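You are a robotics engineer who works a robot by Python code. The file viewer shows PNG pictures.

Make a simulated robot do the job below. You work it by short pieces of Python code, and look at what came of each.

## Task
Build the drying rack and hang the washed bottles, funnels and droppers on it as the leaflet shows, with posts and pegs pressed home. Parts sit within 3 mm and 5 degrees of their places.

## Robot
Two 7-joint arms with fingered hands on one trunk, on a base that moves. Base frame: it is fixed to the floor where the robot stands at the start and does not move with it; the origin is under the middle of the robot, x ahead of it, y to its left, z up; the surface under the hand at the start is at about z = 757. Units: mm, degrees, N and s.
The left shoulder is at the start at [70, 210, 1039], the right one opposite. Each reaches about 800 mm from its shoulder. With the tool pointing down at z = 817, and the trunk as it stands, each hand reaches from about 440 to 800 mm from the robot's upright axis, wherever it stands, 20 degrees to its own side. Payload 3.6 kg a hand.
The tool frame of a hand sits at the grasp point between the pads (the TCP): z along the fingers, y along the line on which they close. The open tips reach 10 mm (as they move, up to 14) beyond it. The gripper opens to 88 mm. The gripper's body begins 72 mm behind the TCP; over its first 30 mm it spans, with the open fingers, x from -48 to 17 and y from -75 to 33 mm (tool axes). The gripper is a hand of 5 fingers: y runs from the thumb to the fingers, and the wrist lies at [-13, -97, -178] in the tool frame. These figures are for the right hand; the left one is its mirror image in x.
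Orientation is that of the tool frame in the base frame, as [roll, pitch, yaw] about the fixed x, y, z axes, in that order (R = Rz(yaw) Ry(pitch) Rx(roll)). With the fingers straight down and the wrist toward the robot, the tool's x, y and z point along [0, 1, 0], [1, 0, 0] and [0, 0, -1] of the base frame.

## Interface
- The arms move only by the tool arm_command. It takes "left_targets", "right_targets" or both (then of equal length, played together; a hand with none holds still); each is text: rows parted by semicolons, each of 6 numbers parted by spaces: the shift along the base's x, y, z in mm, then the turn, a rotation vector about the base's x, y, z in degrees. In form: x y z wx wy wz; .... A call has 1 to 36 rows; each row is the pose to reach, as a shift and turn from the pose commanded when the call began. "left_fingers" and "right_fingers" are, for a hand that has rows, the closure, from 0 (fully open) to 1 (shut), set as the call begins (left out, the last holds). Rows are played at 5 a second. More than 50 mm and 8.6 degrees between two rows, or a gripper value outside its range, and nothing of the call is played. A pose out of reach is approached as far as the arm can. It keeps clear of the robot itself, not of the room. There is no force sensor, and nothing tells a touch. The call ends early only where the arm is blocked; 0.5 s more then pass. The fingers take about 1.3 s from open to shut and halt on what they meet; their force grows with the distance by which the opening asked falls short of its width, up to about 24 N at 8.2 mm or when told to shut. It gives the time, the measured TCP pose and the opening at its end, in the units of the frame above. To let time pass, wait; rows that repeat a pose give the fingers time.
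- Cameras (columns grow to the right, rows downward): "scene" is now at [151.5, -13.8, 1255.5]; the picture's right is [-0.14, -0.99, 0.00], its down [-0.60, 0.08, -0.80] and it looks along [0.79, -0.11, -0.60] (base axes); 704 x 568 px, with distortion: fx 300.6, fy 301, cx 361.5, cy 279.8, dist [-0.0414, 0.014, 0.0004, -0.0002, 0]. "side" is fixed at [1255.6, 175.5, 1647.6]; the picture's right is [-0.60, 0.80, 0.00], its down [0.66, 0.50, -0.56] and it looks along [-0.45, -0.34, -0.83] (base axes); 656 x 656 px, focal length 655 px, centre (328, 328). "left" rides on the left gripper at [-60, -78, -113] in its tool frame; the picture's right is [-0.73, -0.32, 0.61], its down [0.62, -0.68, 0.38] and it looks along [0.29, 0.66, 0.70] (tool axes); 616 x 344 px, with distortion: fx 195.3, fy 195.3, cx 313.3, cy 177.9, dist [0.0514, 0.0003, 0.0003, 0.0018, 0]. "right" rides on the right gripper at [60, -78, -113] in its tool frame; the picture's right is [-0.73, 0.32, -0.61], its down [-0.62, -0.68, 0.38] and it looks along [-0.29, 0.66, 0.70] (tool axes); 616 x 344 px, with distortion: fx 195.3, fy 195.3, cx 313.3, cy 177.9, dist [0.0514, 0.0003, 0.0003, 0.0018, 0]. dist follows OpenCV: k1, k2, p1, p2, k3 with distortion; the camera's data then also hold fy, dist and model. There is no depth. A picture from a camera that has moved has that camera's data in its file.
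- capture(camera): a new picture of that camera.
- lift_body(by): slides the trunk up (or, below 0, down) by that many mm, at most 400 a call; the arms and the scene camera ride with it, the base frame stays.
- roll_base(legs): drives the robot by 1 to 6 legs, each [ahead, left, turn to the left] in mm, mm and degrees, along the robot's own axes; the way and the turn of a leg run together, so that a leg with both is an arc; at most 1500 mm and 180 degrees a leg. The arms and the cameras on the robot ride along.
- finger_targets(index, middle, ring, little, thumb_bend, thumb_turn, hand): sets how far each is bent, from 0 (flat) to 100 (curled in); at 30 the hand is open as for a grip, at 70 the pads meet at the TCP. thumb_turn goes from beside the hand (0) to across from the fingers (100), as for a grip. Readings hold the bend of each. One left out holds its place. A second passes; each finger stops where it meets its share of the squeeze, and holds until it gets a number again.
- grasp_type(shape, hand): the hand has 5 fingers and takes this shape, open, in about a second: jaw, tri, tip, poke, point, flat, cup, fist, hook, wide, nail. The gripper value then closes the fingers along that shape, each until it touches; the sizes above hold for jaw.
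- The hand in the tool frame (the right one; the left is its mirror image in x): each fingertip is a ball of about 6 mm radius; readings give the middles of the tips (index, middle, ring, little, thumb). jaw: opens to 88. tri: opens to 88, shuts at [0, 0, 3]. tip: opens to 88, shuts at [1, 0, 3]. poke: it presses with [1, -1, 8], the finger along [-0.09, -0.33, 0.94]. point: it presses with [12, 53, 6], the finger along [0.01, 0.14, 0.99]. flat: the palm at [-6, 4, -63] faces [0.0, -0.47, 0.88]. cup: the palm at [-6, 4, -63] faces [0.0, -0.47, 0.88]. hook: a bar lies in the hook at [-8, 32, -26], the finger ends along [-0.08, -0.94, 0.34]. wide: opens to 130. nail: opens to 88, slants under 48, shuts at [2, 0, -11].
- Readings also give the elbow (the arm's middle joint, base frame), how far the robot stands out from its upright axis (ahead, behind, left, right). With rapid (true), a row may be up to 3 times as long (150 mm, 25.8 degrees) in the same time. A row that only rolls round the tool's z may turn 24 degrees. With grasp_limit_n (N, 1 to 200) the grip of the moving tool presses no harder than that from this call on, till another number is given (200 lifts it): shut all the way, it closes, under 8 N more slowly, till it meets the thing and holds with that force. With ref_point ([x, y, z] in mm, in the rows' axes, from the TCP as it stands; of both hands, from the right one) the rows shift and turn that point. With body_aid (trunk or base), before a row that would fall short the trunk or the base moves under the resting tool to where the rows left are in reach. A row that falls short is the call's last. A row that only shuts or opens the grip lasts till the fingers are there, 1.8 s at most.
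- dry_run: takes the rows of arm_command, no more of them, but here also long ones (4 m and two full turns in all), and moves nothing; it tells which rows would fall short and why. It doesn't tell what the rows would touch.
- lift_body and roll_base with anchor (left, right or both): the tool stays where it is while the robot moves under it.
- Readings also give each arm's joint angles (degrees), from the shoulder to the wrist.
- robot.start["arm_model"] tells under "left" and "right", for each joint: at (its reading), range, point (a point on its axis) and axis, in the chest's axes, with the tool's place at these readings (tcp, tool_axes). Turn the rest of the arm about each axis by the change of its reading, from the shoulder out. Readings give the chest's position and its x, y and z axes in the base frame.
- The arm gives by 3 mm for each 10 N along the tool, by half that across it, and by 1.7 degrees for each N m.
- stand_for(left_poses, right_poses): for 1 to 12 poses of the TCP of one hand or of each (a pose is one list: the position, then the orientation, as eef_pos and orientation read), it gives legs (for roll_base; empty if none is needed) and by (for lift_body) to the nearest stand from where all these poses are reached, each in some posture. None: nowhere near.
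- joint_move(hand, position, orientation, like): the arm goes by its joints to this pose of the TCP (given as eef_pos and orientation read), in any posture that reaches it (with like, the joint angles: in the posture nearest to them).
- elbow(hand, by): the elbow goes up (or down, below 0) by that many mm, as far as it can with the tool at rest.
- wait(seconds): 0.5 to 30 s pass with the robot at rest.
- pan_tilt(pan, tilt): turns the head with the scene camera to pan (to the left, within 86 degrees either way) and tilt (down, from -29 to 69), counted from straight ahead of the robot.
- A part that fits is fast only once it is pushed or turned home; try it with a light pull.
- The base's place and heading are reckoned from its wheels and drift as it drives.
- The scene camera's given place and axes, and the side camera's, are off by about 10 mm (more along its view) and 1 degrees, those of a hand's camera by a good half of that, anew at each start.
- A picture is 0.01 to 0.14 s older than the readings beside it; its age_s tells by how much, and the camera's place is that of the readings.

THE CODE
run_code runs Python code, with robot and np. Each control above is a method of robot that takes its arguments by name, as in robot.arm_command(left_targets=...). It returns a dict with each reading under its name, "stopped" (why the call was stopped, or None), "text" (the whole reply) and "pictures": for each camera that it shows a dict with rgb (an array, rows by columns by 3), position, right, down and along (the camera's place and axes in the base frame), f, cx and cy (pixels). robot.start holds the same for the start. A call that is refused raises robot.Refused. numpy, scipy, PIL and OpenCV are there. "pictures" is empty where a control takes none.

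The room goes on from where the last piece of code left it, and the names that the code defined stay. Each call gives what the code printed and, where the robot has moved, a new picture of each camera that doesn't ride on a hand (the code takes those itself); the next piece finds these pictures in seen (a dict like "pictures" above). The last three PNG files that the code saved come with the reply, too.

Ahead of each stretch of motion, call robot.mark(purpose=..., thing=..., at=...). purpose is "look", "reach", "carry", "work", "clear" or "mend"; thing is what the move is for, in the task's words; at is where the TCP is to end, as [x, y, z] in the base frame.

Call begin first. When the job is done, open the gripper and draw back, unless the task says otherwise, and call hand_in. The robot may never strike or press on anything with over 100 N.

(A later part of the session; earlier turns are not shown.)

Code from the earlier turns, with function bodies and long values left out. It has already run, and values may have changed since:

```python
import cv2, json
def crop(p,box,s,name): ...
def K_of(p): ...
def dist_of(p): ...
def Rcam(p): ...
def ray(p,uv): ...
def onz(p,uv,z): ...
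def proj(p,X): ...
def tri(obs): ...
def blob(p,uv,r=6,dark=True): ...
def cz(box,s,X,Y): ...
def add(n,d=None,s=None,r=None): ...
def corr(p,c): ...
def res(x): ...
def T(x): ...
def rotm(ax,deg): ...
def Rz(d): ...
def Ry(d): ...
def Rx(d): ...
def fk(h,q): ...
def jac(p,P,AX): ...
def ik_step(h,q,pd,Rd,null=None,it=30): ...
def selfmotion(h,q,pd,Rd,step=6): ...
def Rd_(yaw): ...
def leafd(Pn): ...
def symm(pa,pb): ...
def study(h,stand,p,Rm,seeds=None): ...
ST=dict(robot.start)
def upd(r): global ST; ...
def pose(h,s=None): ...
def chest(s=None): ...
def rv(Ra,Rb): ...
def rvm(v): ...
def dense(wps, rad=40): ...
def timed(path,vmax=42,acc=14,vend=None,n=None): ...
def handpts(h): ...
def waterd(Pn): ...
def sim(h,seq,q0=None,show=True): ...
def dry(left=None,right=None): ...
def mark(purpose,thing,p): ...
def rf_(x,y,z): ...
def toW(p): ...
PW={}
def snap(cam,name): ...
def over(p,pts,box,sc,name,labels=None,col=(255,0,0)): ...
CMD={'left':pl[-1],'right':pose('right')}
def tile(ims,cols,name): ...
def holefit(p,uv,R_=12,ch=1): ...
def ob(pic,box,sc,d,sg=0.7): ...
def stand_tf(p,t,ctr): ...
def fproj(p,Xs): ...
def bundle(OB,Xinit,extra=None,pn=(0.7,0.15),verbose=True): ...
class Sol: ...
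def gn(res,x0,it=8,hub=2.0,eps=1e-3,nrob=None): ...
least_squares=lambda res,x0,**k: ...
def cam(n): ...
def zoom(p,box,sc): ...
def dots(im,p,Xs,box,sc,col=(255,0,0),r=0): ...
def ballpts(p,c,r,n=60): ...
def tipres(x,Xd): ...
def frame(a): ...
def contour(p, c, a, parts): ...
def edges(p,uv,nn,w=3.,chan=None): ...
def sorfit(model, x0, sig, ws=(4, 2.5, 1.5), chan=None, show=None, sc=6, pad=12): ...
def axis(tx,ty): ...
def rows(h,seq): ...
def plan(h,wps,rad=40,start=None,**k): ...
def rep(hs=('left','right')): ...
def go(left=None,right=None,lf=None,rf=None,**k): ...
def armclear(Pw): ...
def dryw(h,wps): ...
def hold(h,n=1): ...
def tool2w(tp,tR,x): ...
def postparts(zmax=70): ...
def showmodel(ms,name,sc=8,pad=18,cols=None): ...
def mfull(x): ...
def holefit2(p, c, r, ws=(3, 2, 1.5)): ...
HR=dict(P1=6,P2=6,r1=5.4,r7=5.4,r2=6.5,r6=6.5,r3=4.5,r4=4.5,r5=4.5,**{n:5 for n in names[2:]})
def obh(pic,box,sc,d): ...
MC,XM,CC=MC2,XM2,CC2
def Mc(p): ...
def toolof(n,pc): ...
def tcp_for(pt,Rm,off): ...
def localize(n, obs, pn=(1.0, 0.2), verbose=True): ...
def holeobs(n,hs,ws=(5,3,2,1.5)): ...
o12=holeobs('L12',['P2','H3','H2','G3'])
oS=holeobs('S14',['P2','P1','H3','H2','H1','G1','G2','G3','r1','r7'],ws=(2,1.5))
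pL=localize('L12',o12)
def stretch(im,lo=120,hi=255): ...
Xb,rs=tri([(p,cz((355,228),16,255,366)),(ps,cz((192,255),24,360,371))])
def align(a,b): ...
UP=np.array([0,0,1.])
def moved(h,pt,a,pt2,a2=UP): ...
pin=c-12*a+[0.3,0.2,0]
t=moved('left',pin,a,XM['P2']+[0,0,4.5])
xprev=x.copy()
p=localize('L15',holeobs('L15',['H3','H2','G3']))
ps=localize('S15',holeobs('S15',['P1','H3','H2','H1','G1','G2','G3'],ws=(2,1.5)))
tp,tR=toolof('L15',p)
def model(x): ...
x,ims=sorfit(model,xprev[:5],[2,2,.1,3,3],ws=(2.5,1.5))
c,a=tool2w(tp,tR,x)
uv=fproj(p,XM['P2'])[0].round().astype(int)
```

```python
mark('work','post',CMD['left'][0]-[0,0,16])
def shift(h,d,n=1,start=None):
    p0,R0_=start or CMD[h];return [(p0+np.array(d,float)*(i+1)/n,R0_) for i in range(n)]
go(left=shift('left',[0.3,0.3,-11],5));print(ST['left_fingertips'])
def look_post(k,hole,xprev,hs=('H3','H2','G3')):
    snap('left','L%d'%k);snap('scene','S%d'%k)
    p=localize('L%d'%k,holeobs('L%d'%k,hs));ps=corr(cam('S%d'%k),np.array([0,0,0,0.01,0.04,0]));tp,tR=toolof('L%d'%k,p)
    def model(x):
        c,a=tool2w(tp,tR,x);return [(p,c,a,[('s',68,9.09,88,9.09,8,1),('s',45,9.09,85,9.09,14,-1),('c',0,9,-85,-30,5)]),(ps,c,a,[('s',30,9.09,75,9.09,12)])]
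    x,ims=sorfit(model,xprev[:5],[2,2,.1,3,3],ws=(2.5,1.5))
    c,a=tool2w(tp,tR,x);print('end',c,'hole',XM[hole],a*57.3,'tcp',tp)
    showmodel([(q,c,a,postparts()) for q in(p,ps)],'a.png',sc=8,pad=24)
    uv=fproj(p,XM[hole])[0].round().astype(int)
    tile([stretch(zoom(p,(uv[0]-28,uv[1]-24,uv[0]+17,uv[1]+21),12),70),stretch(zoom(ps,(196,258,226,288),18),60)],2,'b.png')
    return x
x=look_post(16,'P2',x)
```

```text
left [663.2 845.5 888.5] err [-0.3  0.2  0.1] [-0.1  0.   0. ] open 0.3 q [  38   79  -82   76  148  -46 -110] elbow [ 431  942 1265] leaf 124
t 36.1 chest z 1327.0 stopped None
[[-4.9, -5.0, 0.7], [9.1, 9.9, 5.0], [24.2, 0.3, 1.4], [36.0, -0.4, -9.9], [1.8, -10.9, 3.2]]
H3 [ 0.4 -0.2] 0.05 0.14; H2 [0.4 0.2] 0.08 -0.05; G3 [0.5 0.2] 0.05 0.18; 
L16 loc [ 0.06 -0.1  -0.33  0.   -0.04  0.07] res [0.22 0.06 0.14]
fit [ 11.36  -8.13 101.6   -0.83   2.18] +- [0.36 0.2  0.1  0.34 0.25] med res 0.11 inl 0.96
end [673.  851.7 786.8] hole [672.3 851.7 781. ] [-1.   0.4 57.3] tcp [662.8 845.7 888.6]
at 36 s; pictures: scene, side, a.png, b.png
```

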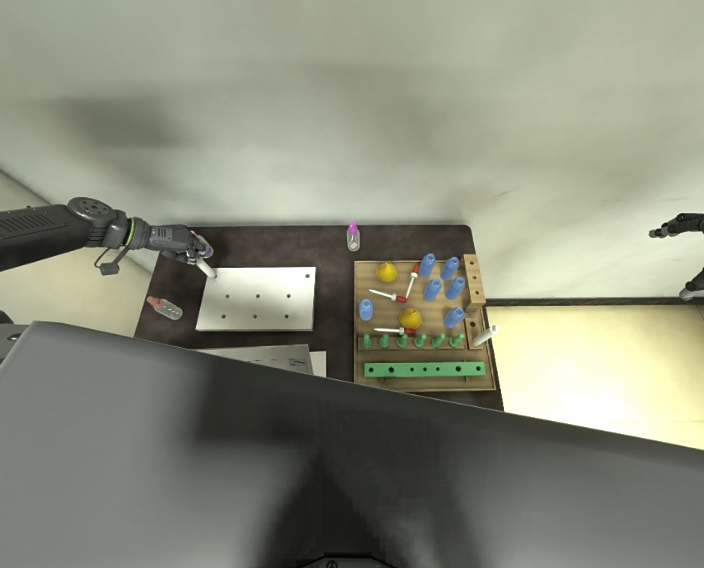

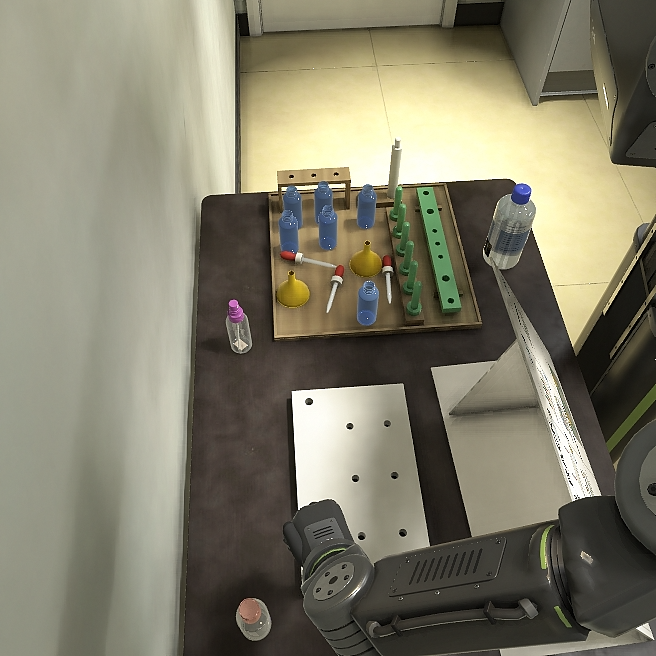

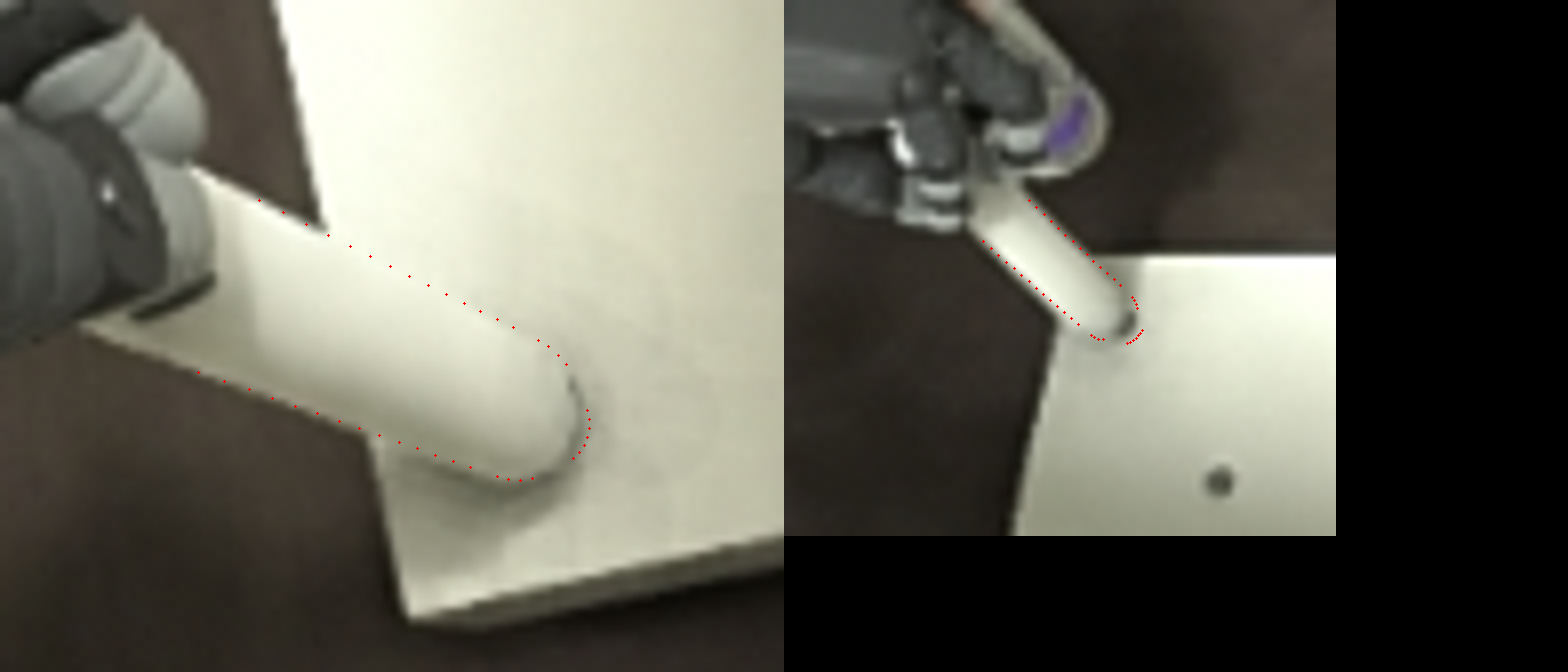

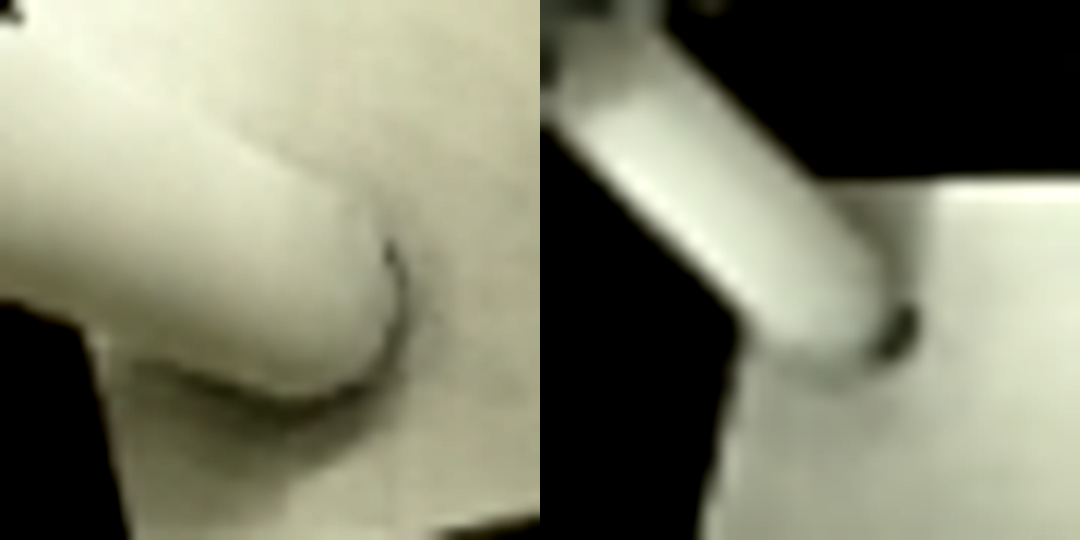

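```python
box=(275,185,400,275);box2=(185,245,225,285)
tile([stretch(zoom(PW[n],box,7),30) for n in('L15','L16')]+[stretch(zoom(PW[n],box2,15),40) for n in('S15','S16')],2,'a.png')
```

```text
at 36 s; pictures: a.png
```

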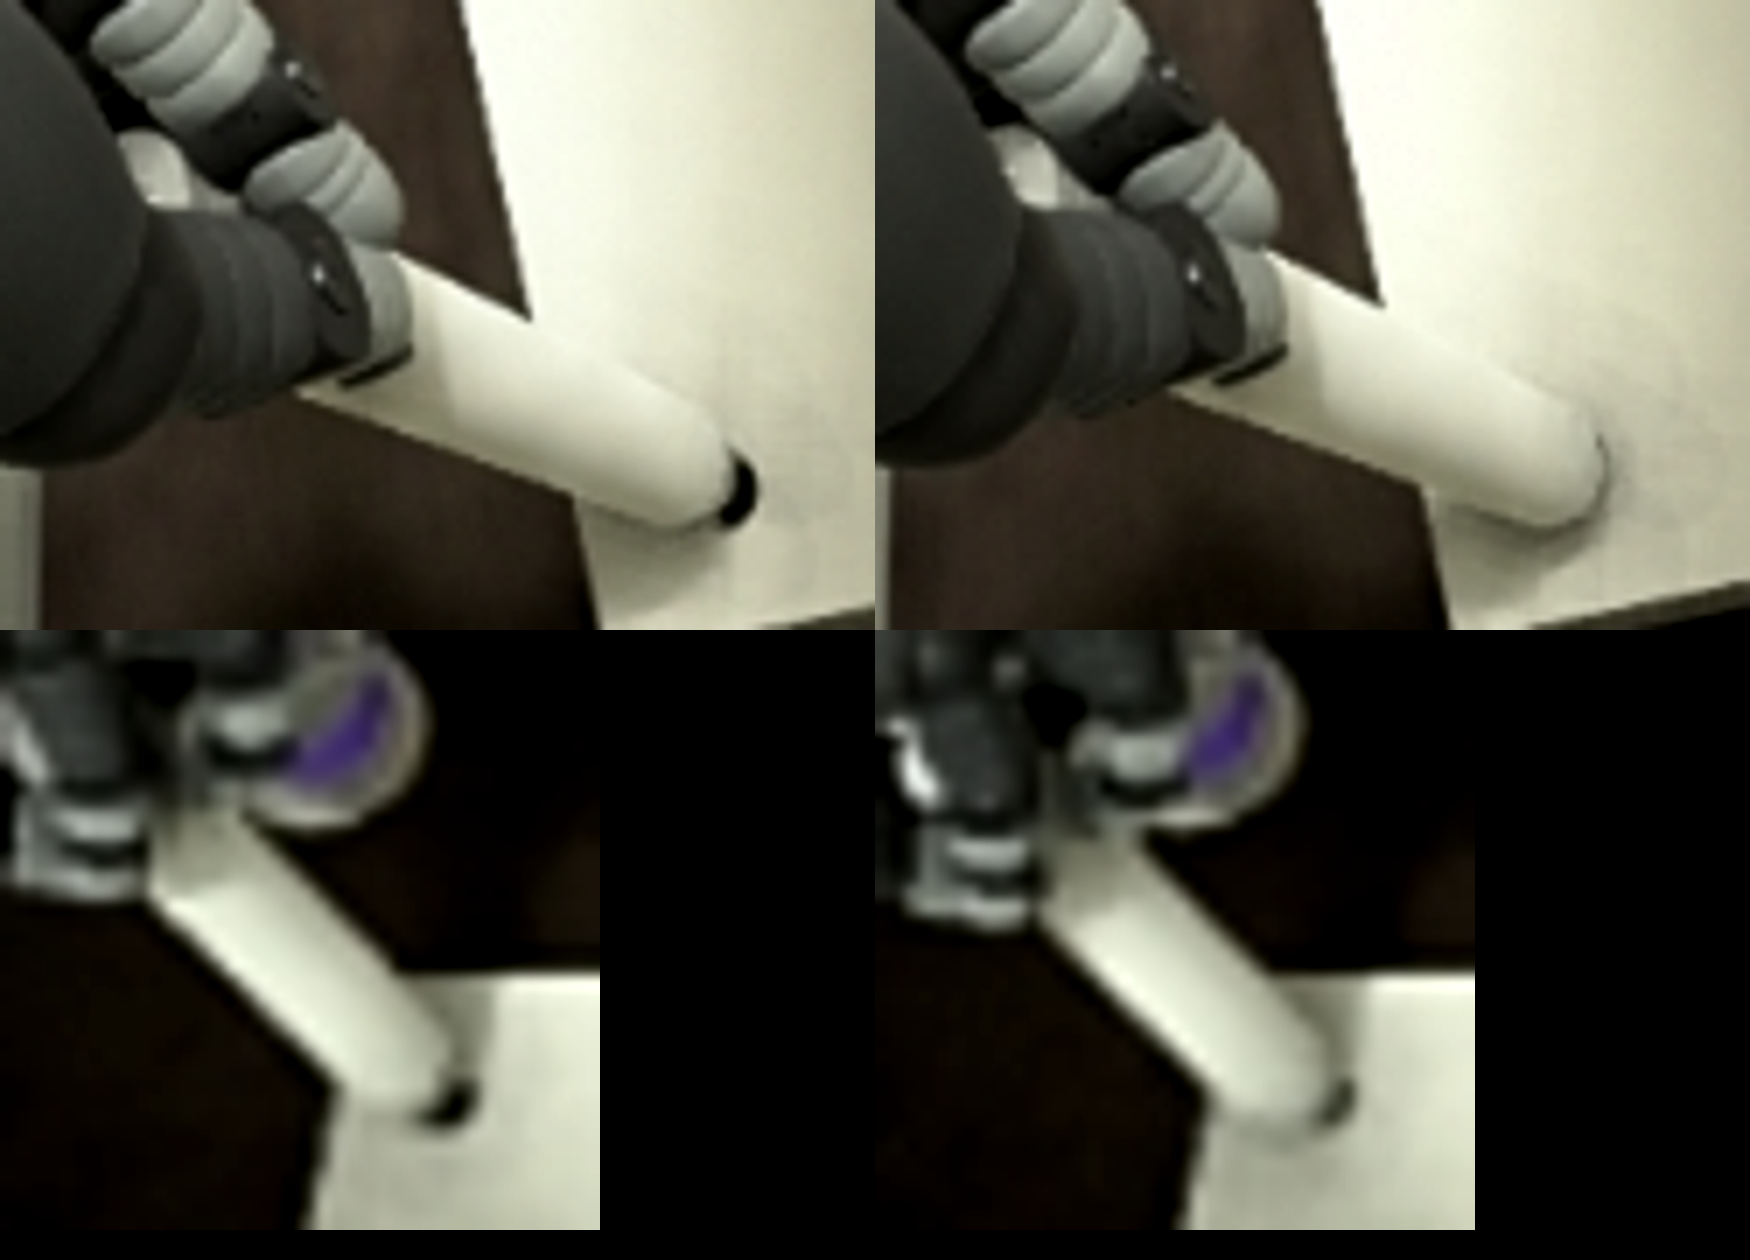

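```python
p=localize('L16',holeobs('L16',['H3','H2','G3']));ps=corr(cam('S16'),np.array([0,0,0,0.01,0.04,0]));tp,tR=toolof('L16',p)
uv=fproj(p,XM['P2'])[0].round().astype(int)
print(tri([(p,cz((uv[0]-28,uv[1]-24),12,296,300)),(ps,cz((196,258),18,283,312))]))
ims=[]
for z in(783,787,791):
    c=np.r_[onz(p,cz((uv[0]-28,uv[1]-24),12,296,300),z)[0]];print(c)
    box=(202,263,222,283);im=stretch(zoom(ps,box,28),60)
    for parts,col in(([('c',0,9,-100,100,20),('s',0,9,30,9,6)],(255,0,0)),):
        for u in contour(ps,c,UP,parts)[0]: cv2.circle(im,tuple(int(round(v)) for v in (u-box[:2]+.5)*28-.5),2,col,-1)
    for u in contour(ps,XM['P2'],UP,[('c',0,6,0,345,24)])[0]: cv2.circle(im,tuple(int(round(v)) for v in (u-box[:2]+.5)*28-.5),2,(0,0,255),-1)
    ims.append(im)
tile(ims,3,'a.png')
```

```text
H3 [ 0.4 -0.2] 0.05 0.14; H2 [0.4 0.2] 0.08 -0.05; G3 [0.5 0.2] 0.05 0.18; 
L16 loc [ 0.06 -0.1  -0.33  0.   -0.04  0.07] res [0.22 0.06 0.14]
(array([671.1, 854.4, 792.2]), [0.47575003558074247, 0.47575003558071977])
[675.3 851.8 783. ]
[673.7 852.9 787. ]
[672.1 853.9 791. ]
at 36 s; pictures: a.png
```

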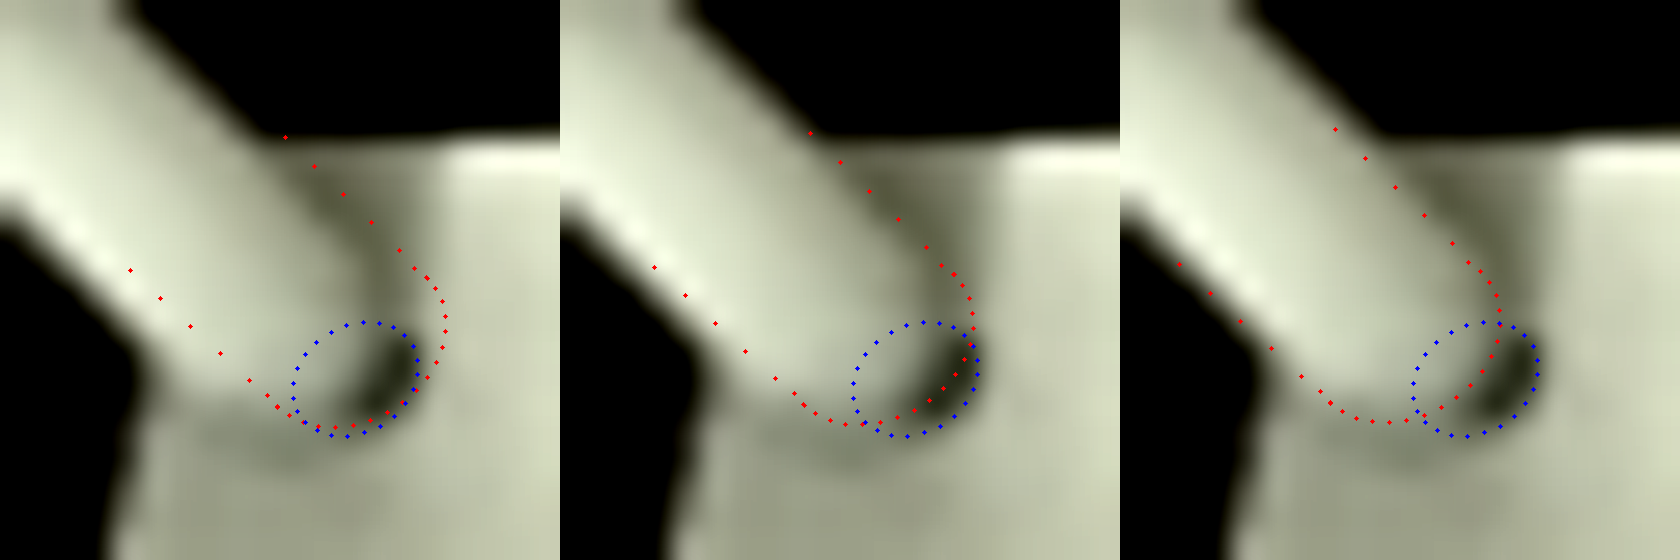

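```python
s1=shift('left',[0,0,2.5]);s2=shift('left',[-0.2,-2.2,0],2,s1[-1]);s3=shift('left',[0,0,-7.5],4,s2[-1])
go(left=s1+s2+s3);print(ST['left_fingertips'])
def look2(k,hole,hs,h='left'):
    n=h[0].upper()+str(k);snap(h,n);snap('scene','S%d'%k)
    p=localize(n,holeobs(n,hs));ps=corr(cam('S%d'%k),np.array([0,0,0,0.01,0.04,0]));ims=[];bx=[]
    for q,r_,sc in((p,20,16),(ps,10,32)):
        uv=fproj(q,XM[hole]+[0,0,8])[0].round().astype(int);box=(uv[0]-r_,uv[1]-r_,uv[0]+r_,uv[1]+r_);im=stretch(zoom(q,box,sc),50);bx.append((box,sc))
        for parts,col in(([('c',0,HR[hole],0,345,24)],(0,0,255)),([('s',0,9,30,9,6),('c',0,9,-90,90,9),('c',10,9,-90,90,9)],(255,0,0))):
            for u in contour(q,XM[hole],UP,parts)[0]: cv2.circle(im,tuple(int(round(v)) for v in (u-box[:2]+.5)*sc-.5),2,col,-1)
        ims.append(im)
    tile(ims,2,'a.png');return p,ps,bx
p,ps,bx=look2(17,'P2',['H3','H2','G3'])
crop(PW['L17'],(275,185,400,275),7,'b.png')
```

```text
left [663.3 842.6 881.9] err [ 0.1 -0.5 -1.5] [-0.1  0.1  0. ] open 0.3 q [  42   78  -87   76  150  -45 -111] elbow [ 439  941 1261] leaf 124
t 38.0 chest z 1326.0 stopped None
[[-4.9, -5.0, 0.7], [9.1, 9.9, 5.0], [24.2, 0.3, 1.4], [36.0, -0.4, -9.9], [1.7, -10.7, 2.8]]
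H3 [ 1.4 -0.6] 0.06 0.13; H2 [ 1.5 -0.7] 0.04 -0.09; G3 [ 1.2 -0.2] 0.08 0.25; 
L17 loc [ 0.87 -0.12  0.03  0.01 -0.14  0.06] res [0.13 0.08 0.11]
at 38 s; pictures: scene, side, a.png, b.png
```

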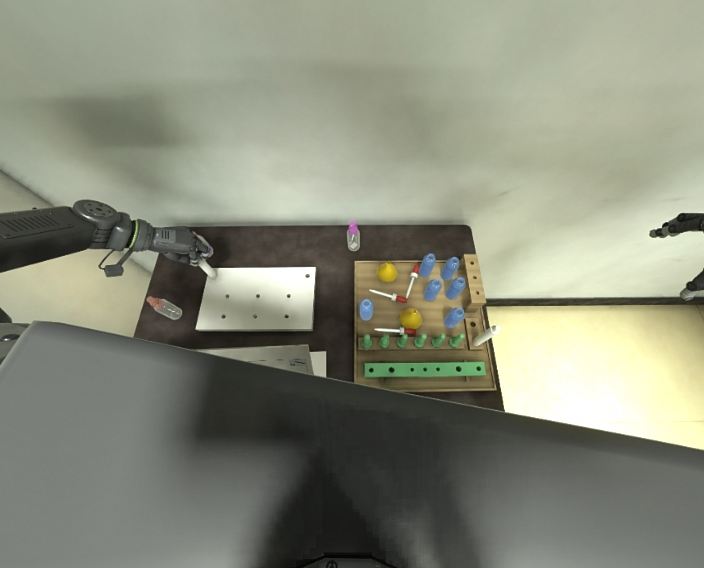

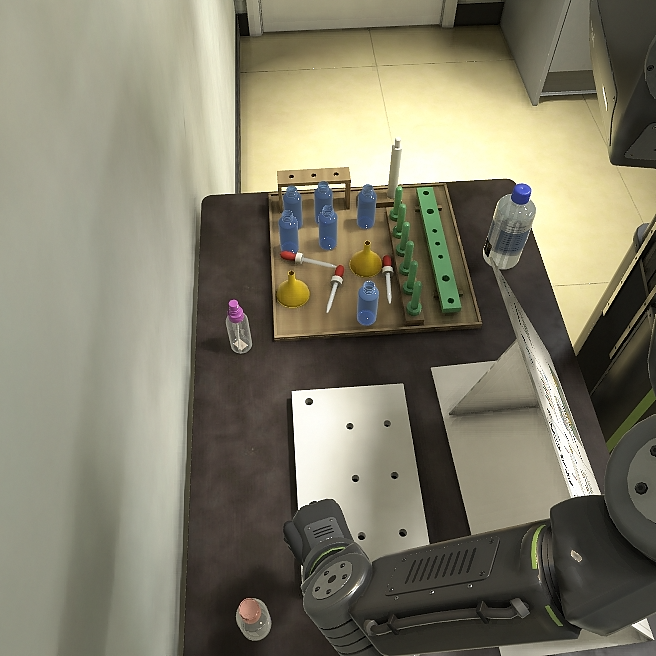

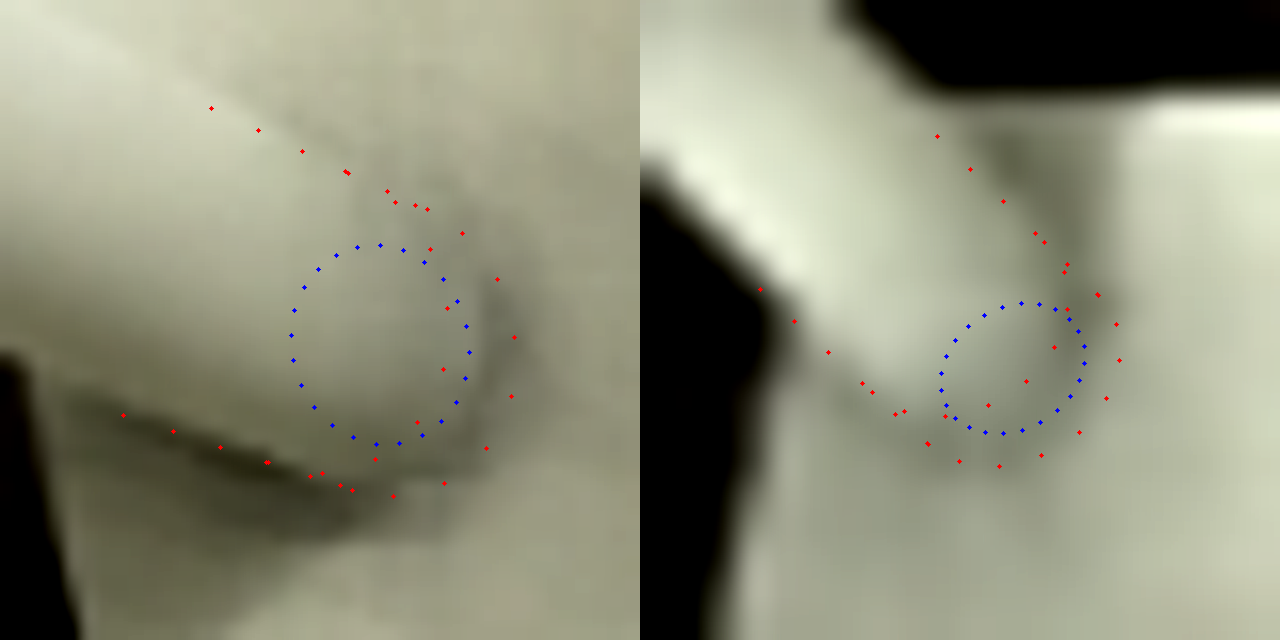

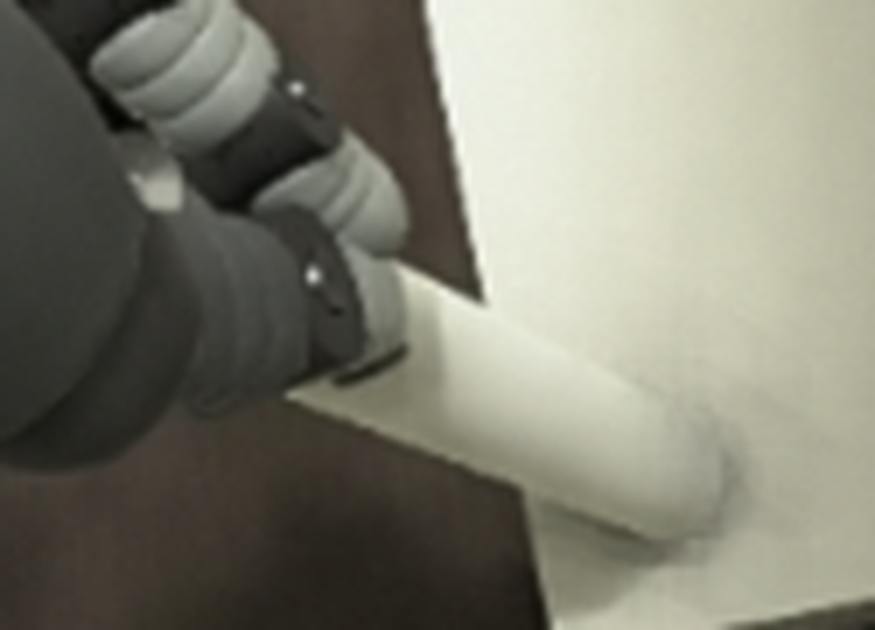

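```python
go(left=shift('left',[0,0,-9],4));print(ST['left_fingertips'])
p,ps,bx=look2(18,'P2',['H3','H2','G3']);print(toolof('L18',p)[0]-CMD['left'][0])
crop(PW['L18'],(275,185,400,275),7,'b.png')
```

```text
left [663.5 843.7 877.8] err [0.3 0.5 3.4] [-0.  0.  0.] open 0.3 q [  41   78  -86   74  150  -45 -112] elbow [ 438  939 1258] leaf 121
t 39.1 chest z 1327.0 stopped None
[[-5.0, -5.5, 0.5], [8.4, 9.4, 4.9], [24.2, 0.3, 1.4], [36.0, -0.4, -9.9], [1.2, -12.3, 3.6]]
H3 [ 0.5 -0.2] 0.05 0.07; H2 [ 0.6 -0.1] 0.09 -0.03; G3 [0.7 0.1] 0.05 0.2; 
L18 loc [ 0.19 -0.17 -0.26  0.02 -0.06  0.06] res [0.12 0.03 0.12]
[-0.2  0.6  3.4]
at 39 s; pictures: scene, side, a.png, b.png
```

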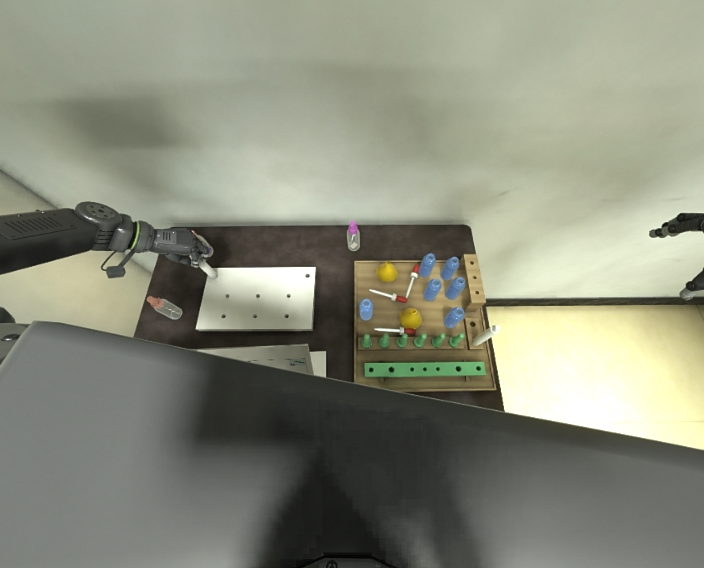

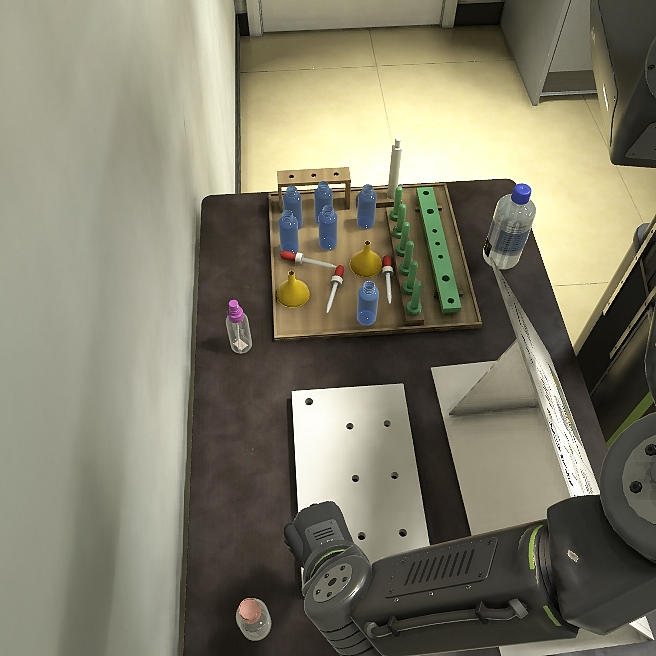

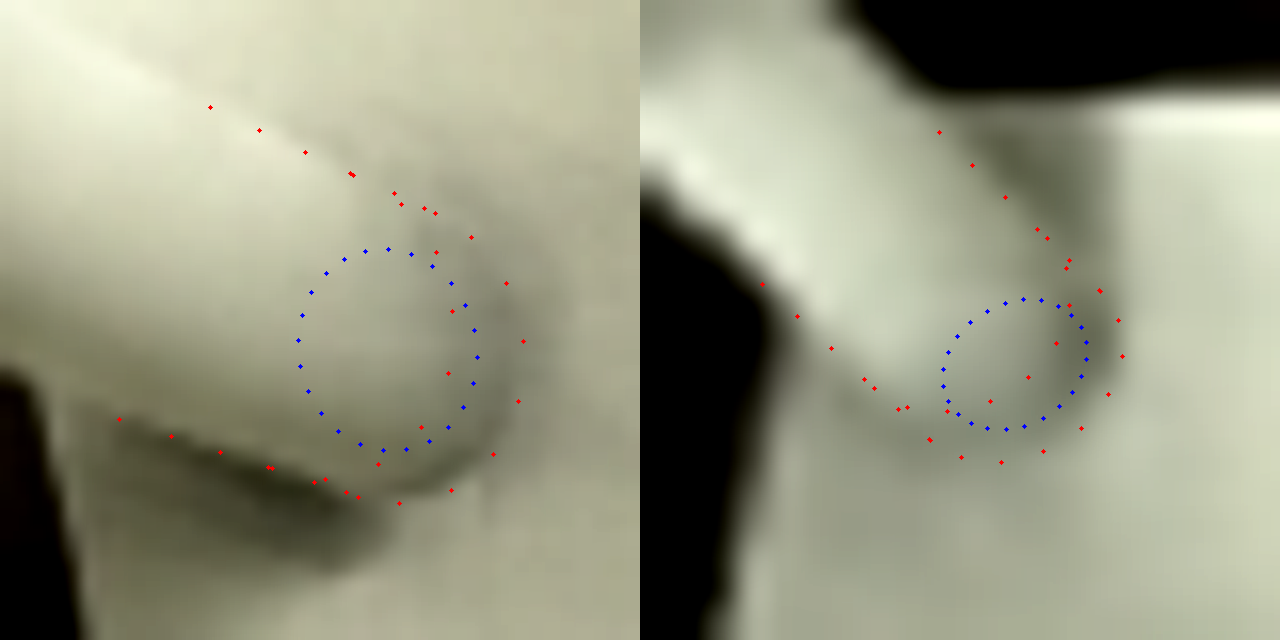

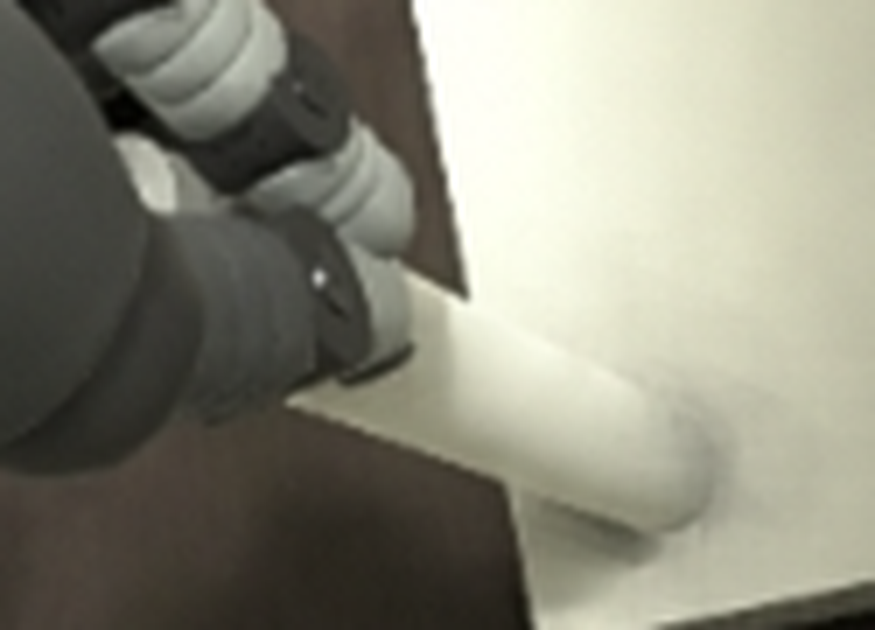

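```python
go(left=shift('left',[0,0,-5],3),grasp_limit_n=16);print(ST['left_fingertips'])
p,ps,bx=look2(19,'P2',['H3','H2','G3']);print(toolof('L19',p)[0]-CMD['left'][0])
crop(PW['L19'],(275,185,400,275),7,'b.png')
```

```text
left [662.  844.4 876.8] err [-1.2  1.3  7.4] [-0.1 -0.2 -0.1] open 0.3 q [  41   77  -86   73  151  -45 -113] elbow [ 442  938 1254] leaf 118
t 40.0 chest z 1326.0 stopped None
[[-4.1, -6.3, 0.6], [10.2, 8.2, 4.3], [24.2, 0.6, 1.1], [36.0, -0.4, -9.9], [1.8, -11.4, 3.1]]
H3 [ 1.3 -0.7] 0.05 0.16; H2 [ 1.5 -1. ] 0.04 0.04; G3 [ 1.  -0.3] 0.05 0.23; 
L19 loc [ 0.86 -0.09  0.22  0.01 -0.16  0.03] res [0.15 0.16 0.13]
[-2.1  1.2  6.5]
at 40 s; pictures: scene, side, a.png, b.png
```

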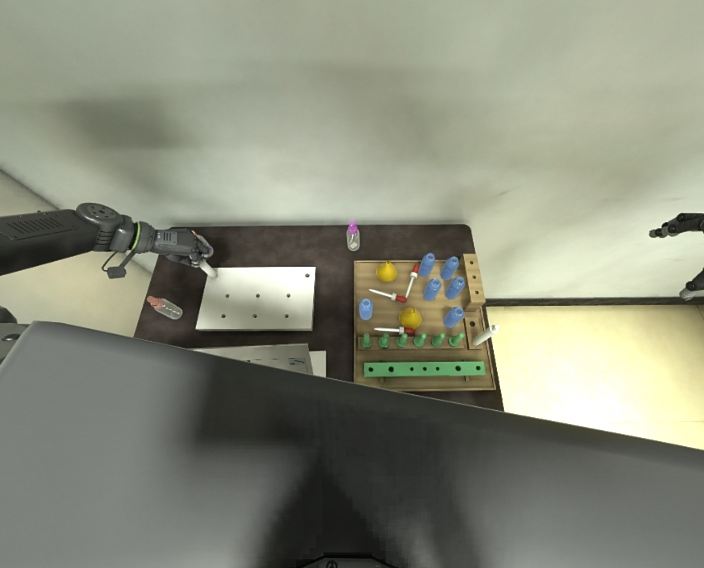

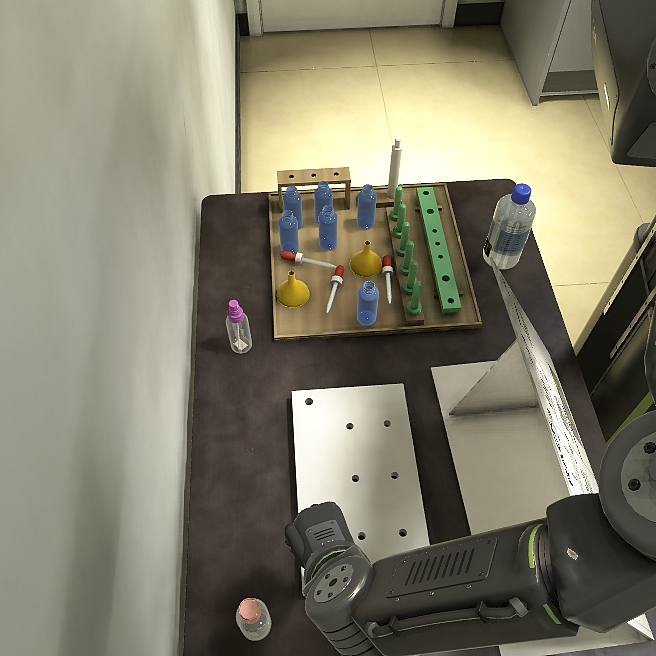

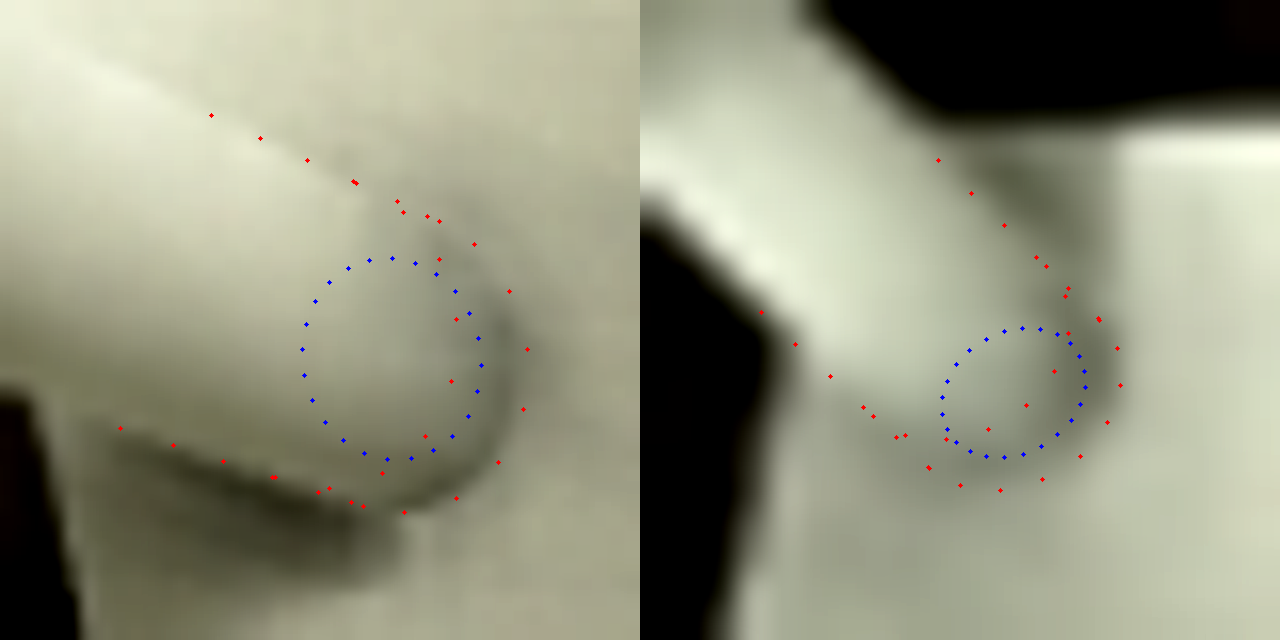

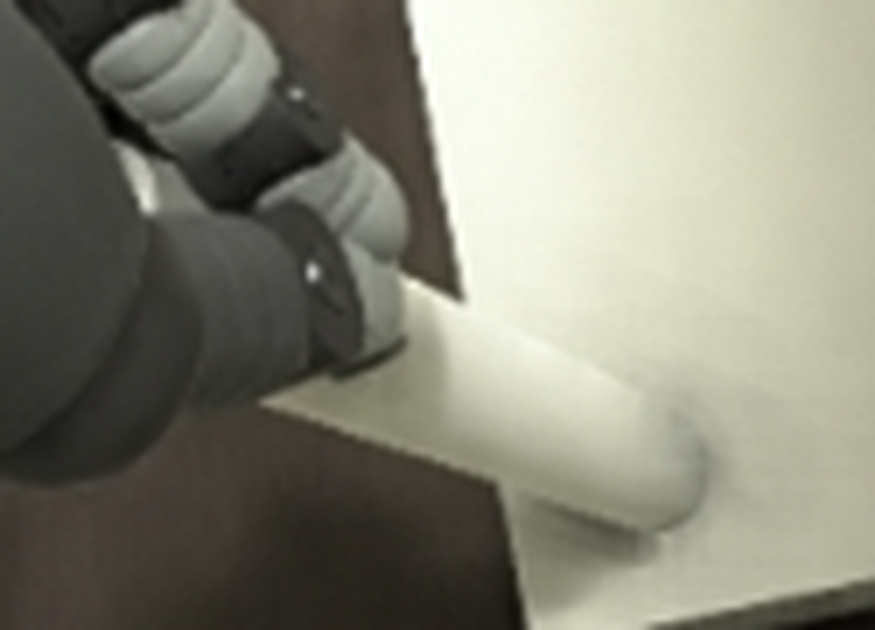

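```python
go(left=shift('left',[0,0,10.5],4),grasp_limit_n=10);print(ST['left_fingertips'])
p,ps,bx=look2(20,'P2',['H3','H2','G3']);print(toolof('L20',p)[0]-CMD['left'][0])
crop(PW['L20'],(275,185,400,275),7,'b.png')
```

```text
left [663.3 844.1 876.5] err [ 0.1  1.  -3.4] [-0.2  0.2 -0.1] open 0.3 q [  41   78  -86   74  150  -45 -112] elbow [ 439  940 1256] leaf 120
t 41.4 chest z 1326.0 stopped None
[[-5.8, -6.9, 0.4], [9.7, 8.0, 5.4], [24.2, 0.6, 1.1], [36.0, -0.4, -9.9], [1.4, -11.4, 2.7]]
H3 [0.5 0.4] 0.04 0.13; H2 [0.9 0.6] 0.06 0.02; G3 [0.5 0.6] 0.03 0.19; 
L20 loc [ 0.18 -0.36  0.25 -0.1  -0.07 -0.02] res [0.15 0.19 0.1 ]
[-0.3  0.3 -3.5]
at 41 s; pictures: scene, side, a.png, b.png
```

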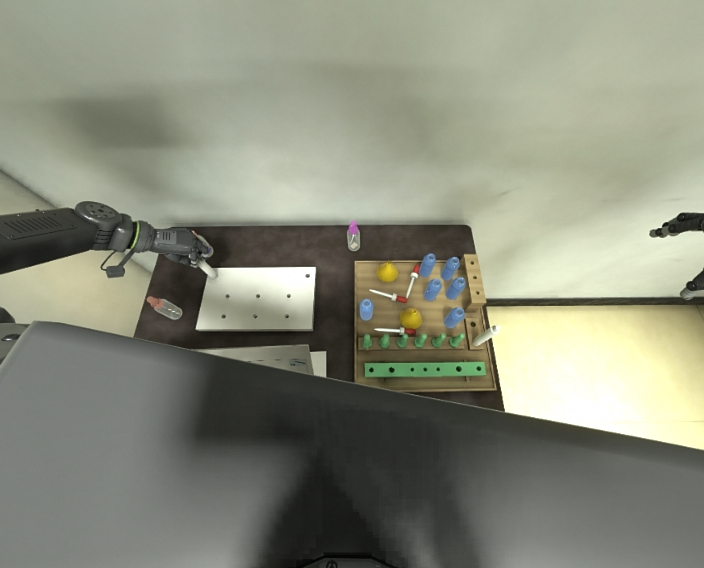

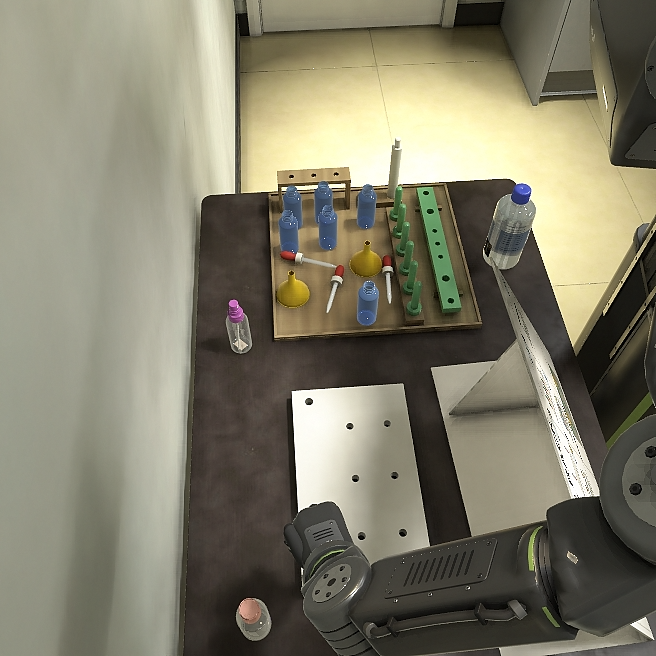

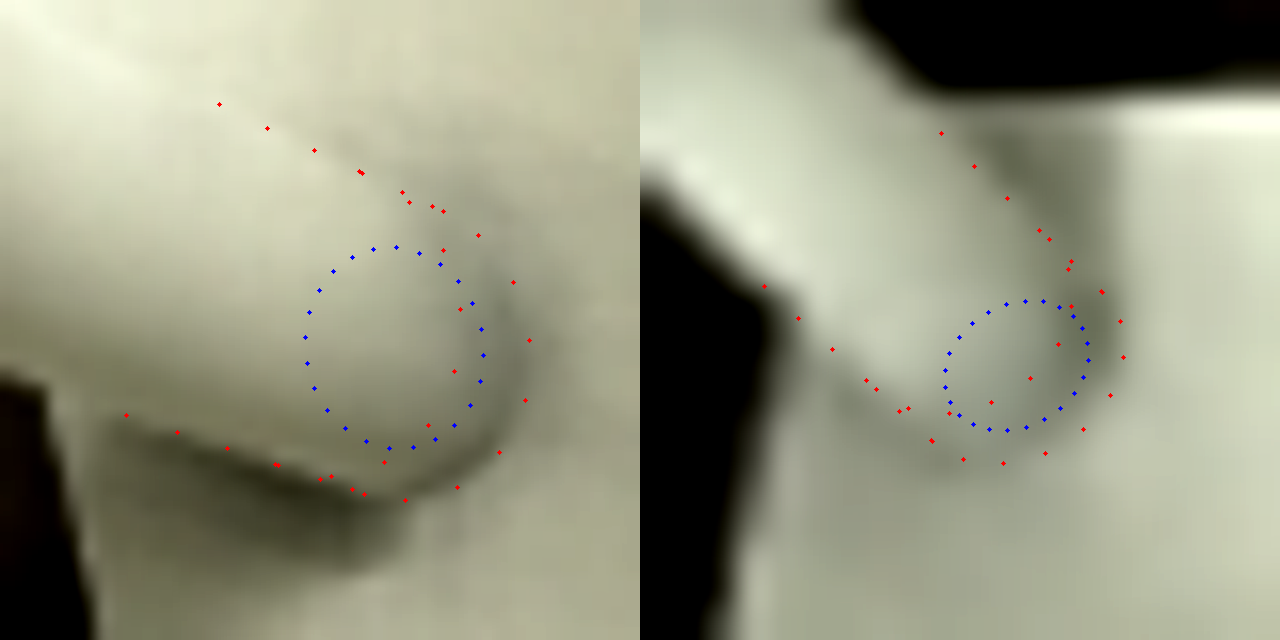

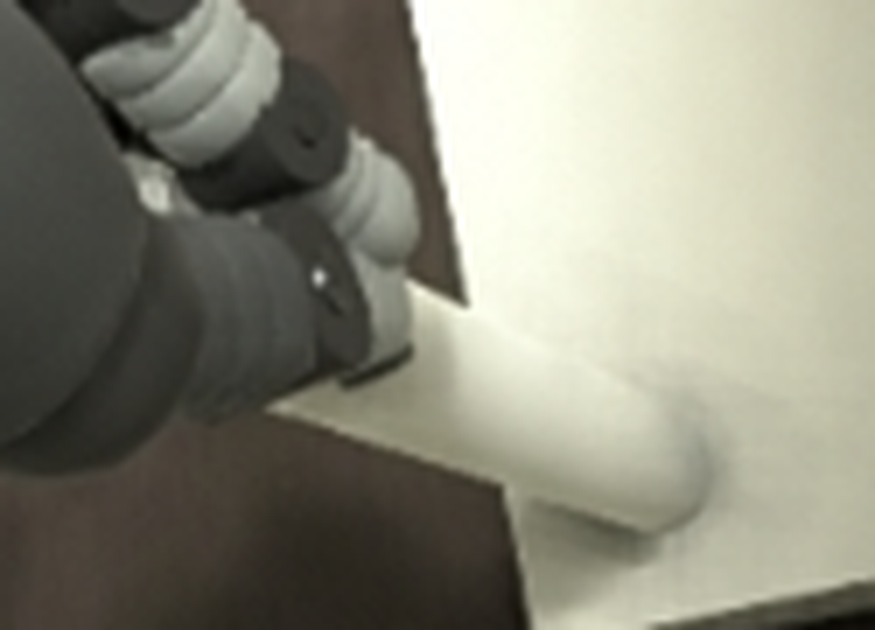

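```python
mark('clear','post',(640,830,1010))
p0,R0_=CMD['left'];seq=shift('left',[0,0,-3])
seq=seq*3+plan('left',[(p0+[0,0,70],R0_),((650,840,1000),Rd_(-80))],start=seq[-1],rad=25,vmax=35)
sim('left',seq);go(left=seq,lf=0.45)
Rr_=Rd_(70);tg=tcp_for(np.r_[XM['p1'][:2],880],Rr_,(-2,1,0))
pr_=plan('right',[(tg+[0,-10,120],Rr_),(tg+[0,0,55],Rr_)],rad=50)
q=sim('right',pr_);dry(right=pr_)
p2=plan('right',[(tg,Rr_)],start=pr_[-1]);q=sim('right',p2,q)
p3=plan('right',[(tg+[0,0,110],Rr_),((674,560,990),Rr_),((674,602,880),Rr_)],start=p2[-1]);q=sim('right',p3,q)
snap('left','L21');snap('side','D21');crop(PW['L21'],(200,60,616,344),3,'a.png')
```

```text
left n 9 fails [] clear arm/hand/water/wall [120. 133. 548. 145.] q [ 52.  93. -82.  94. 133. -54. -92.] elbow [ 392.  963. 1321.]
left [650.2 841.5 998.6] err [ 0.2  1.5 -1.4] [ 0.  -0.1 -0.1] open 48.0 q [ 49  93 -79  95 134 -53 -93] elbow [ 392  961 1322] leaf 188
t 43.7 chest z 1326.0 stopped None
right n 14 fails [] clear arm/hand/water/wall [399. 317. 183. 276.] q [  87.   73. -133.  119.  104.  -23.  -59.] elbow [ 299.  -53. 1302.]
DRY: every row is in reach
right n 4 fails [] clear arm/hand/water/wall [391. 318. 168. 310.] q [  76.   67. -130.  111.  112.  -16.  -69.] elbow [ 326.  -44. 1275.]
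right n 18 fails [] clear arm/hand/water/wall [156. 130. 169. 131.] q [  67.  -12. -115.   58.   86.  -25.   -8.] elbow [ 524.  286. 1201.]
at 44 s; pictures: scene, side, a.png
```

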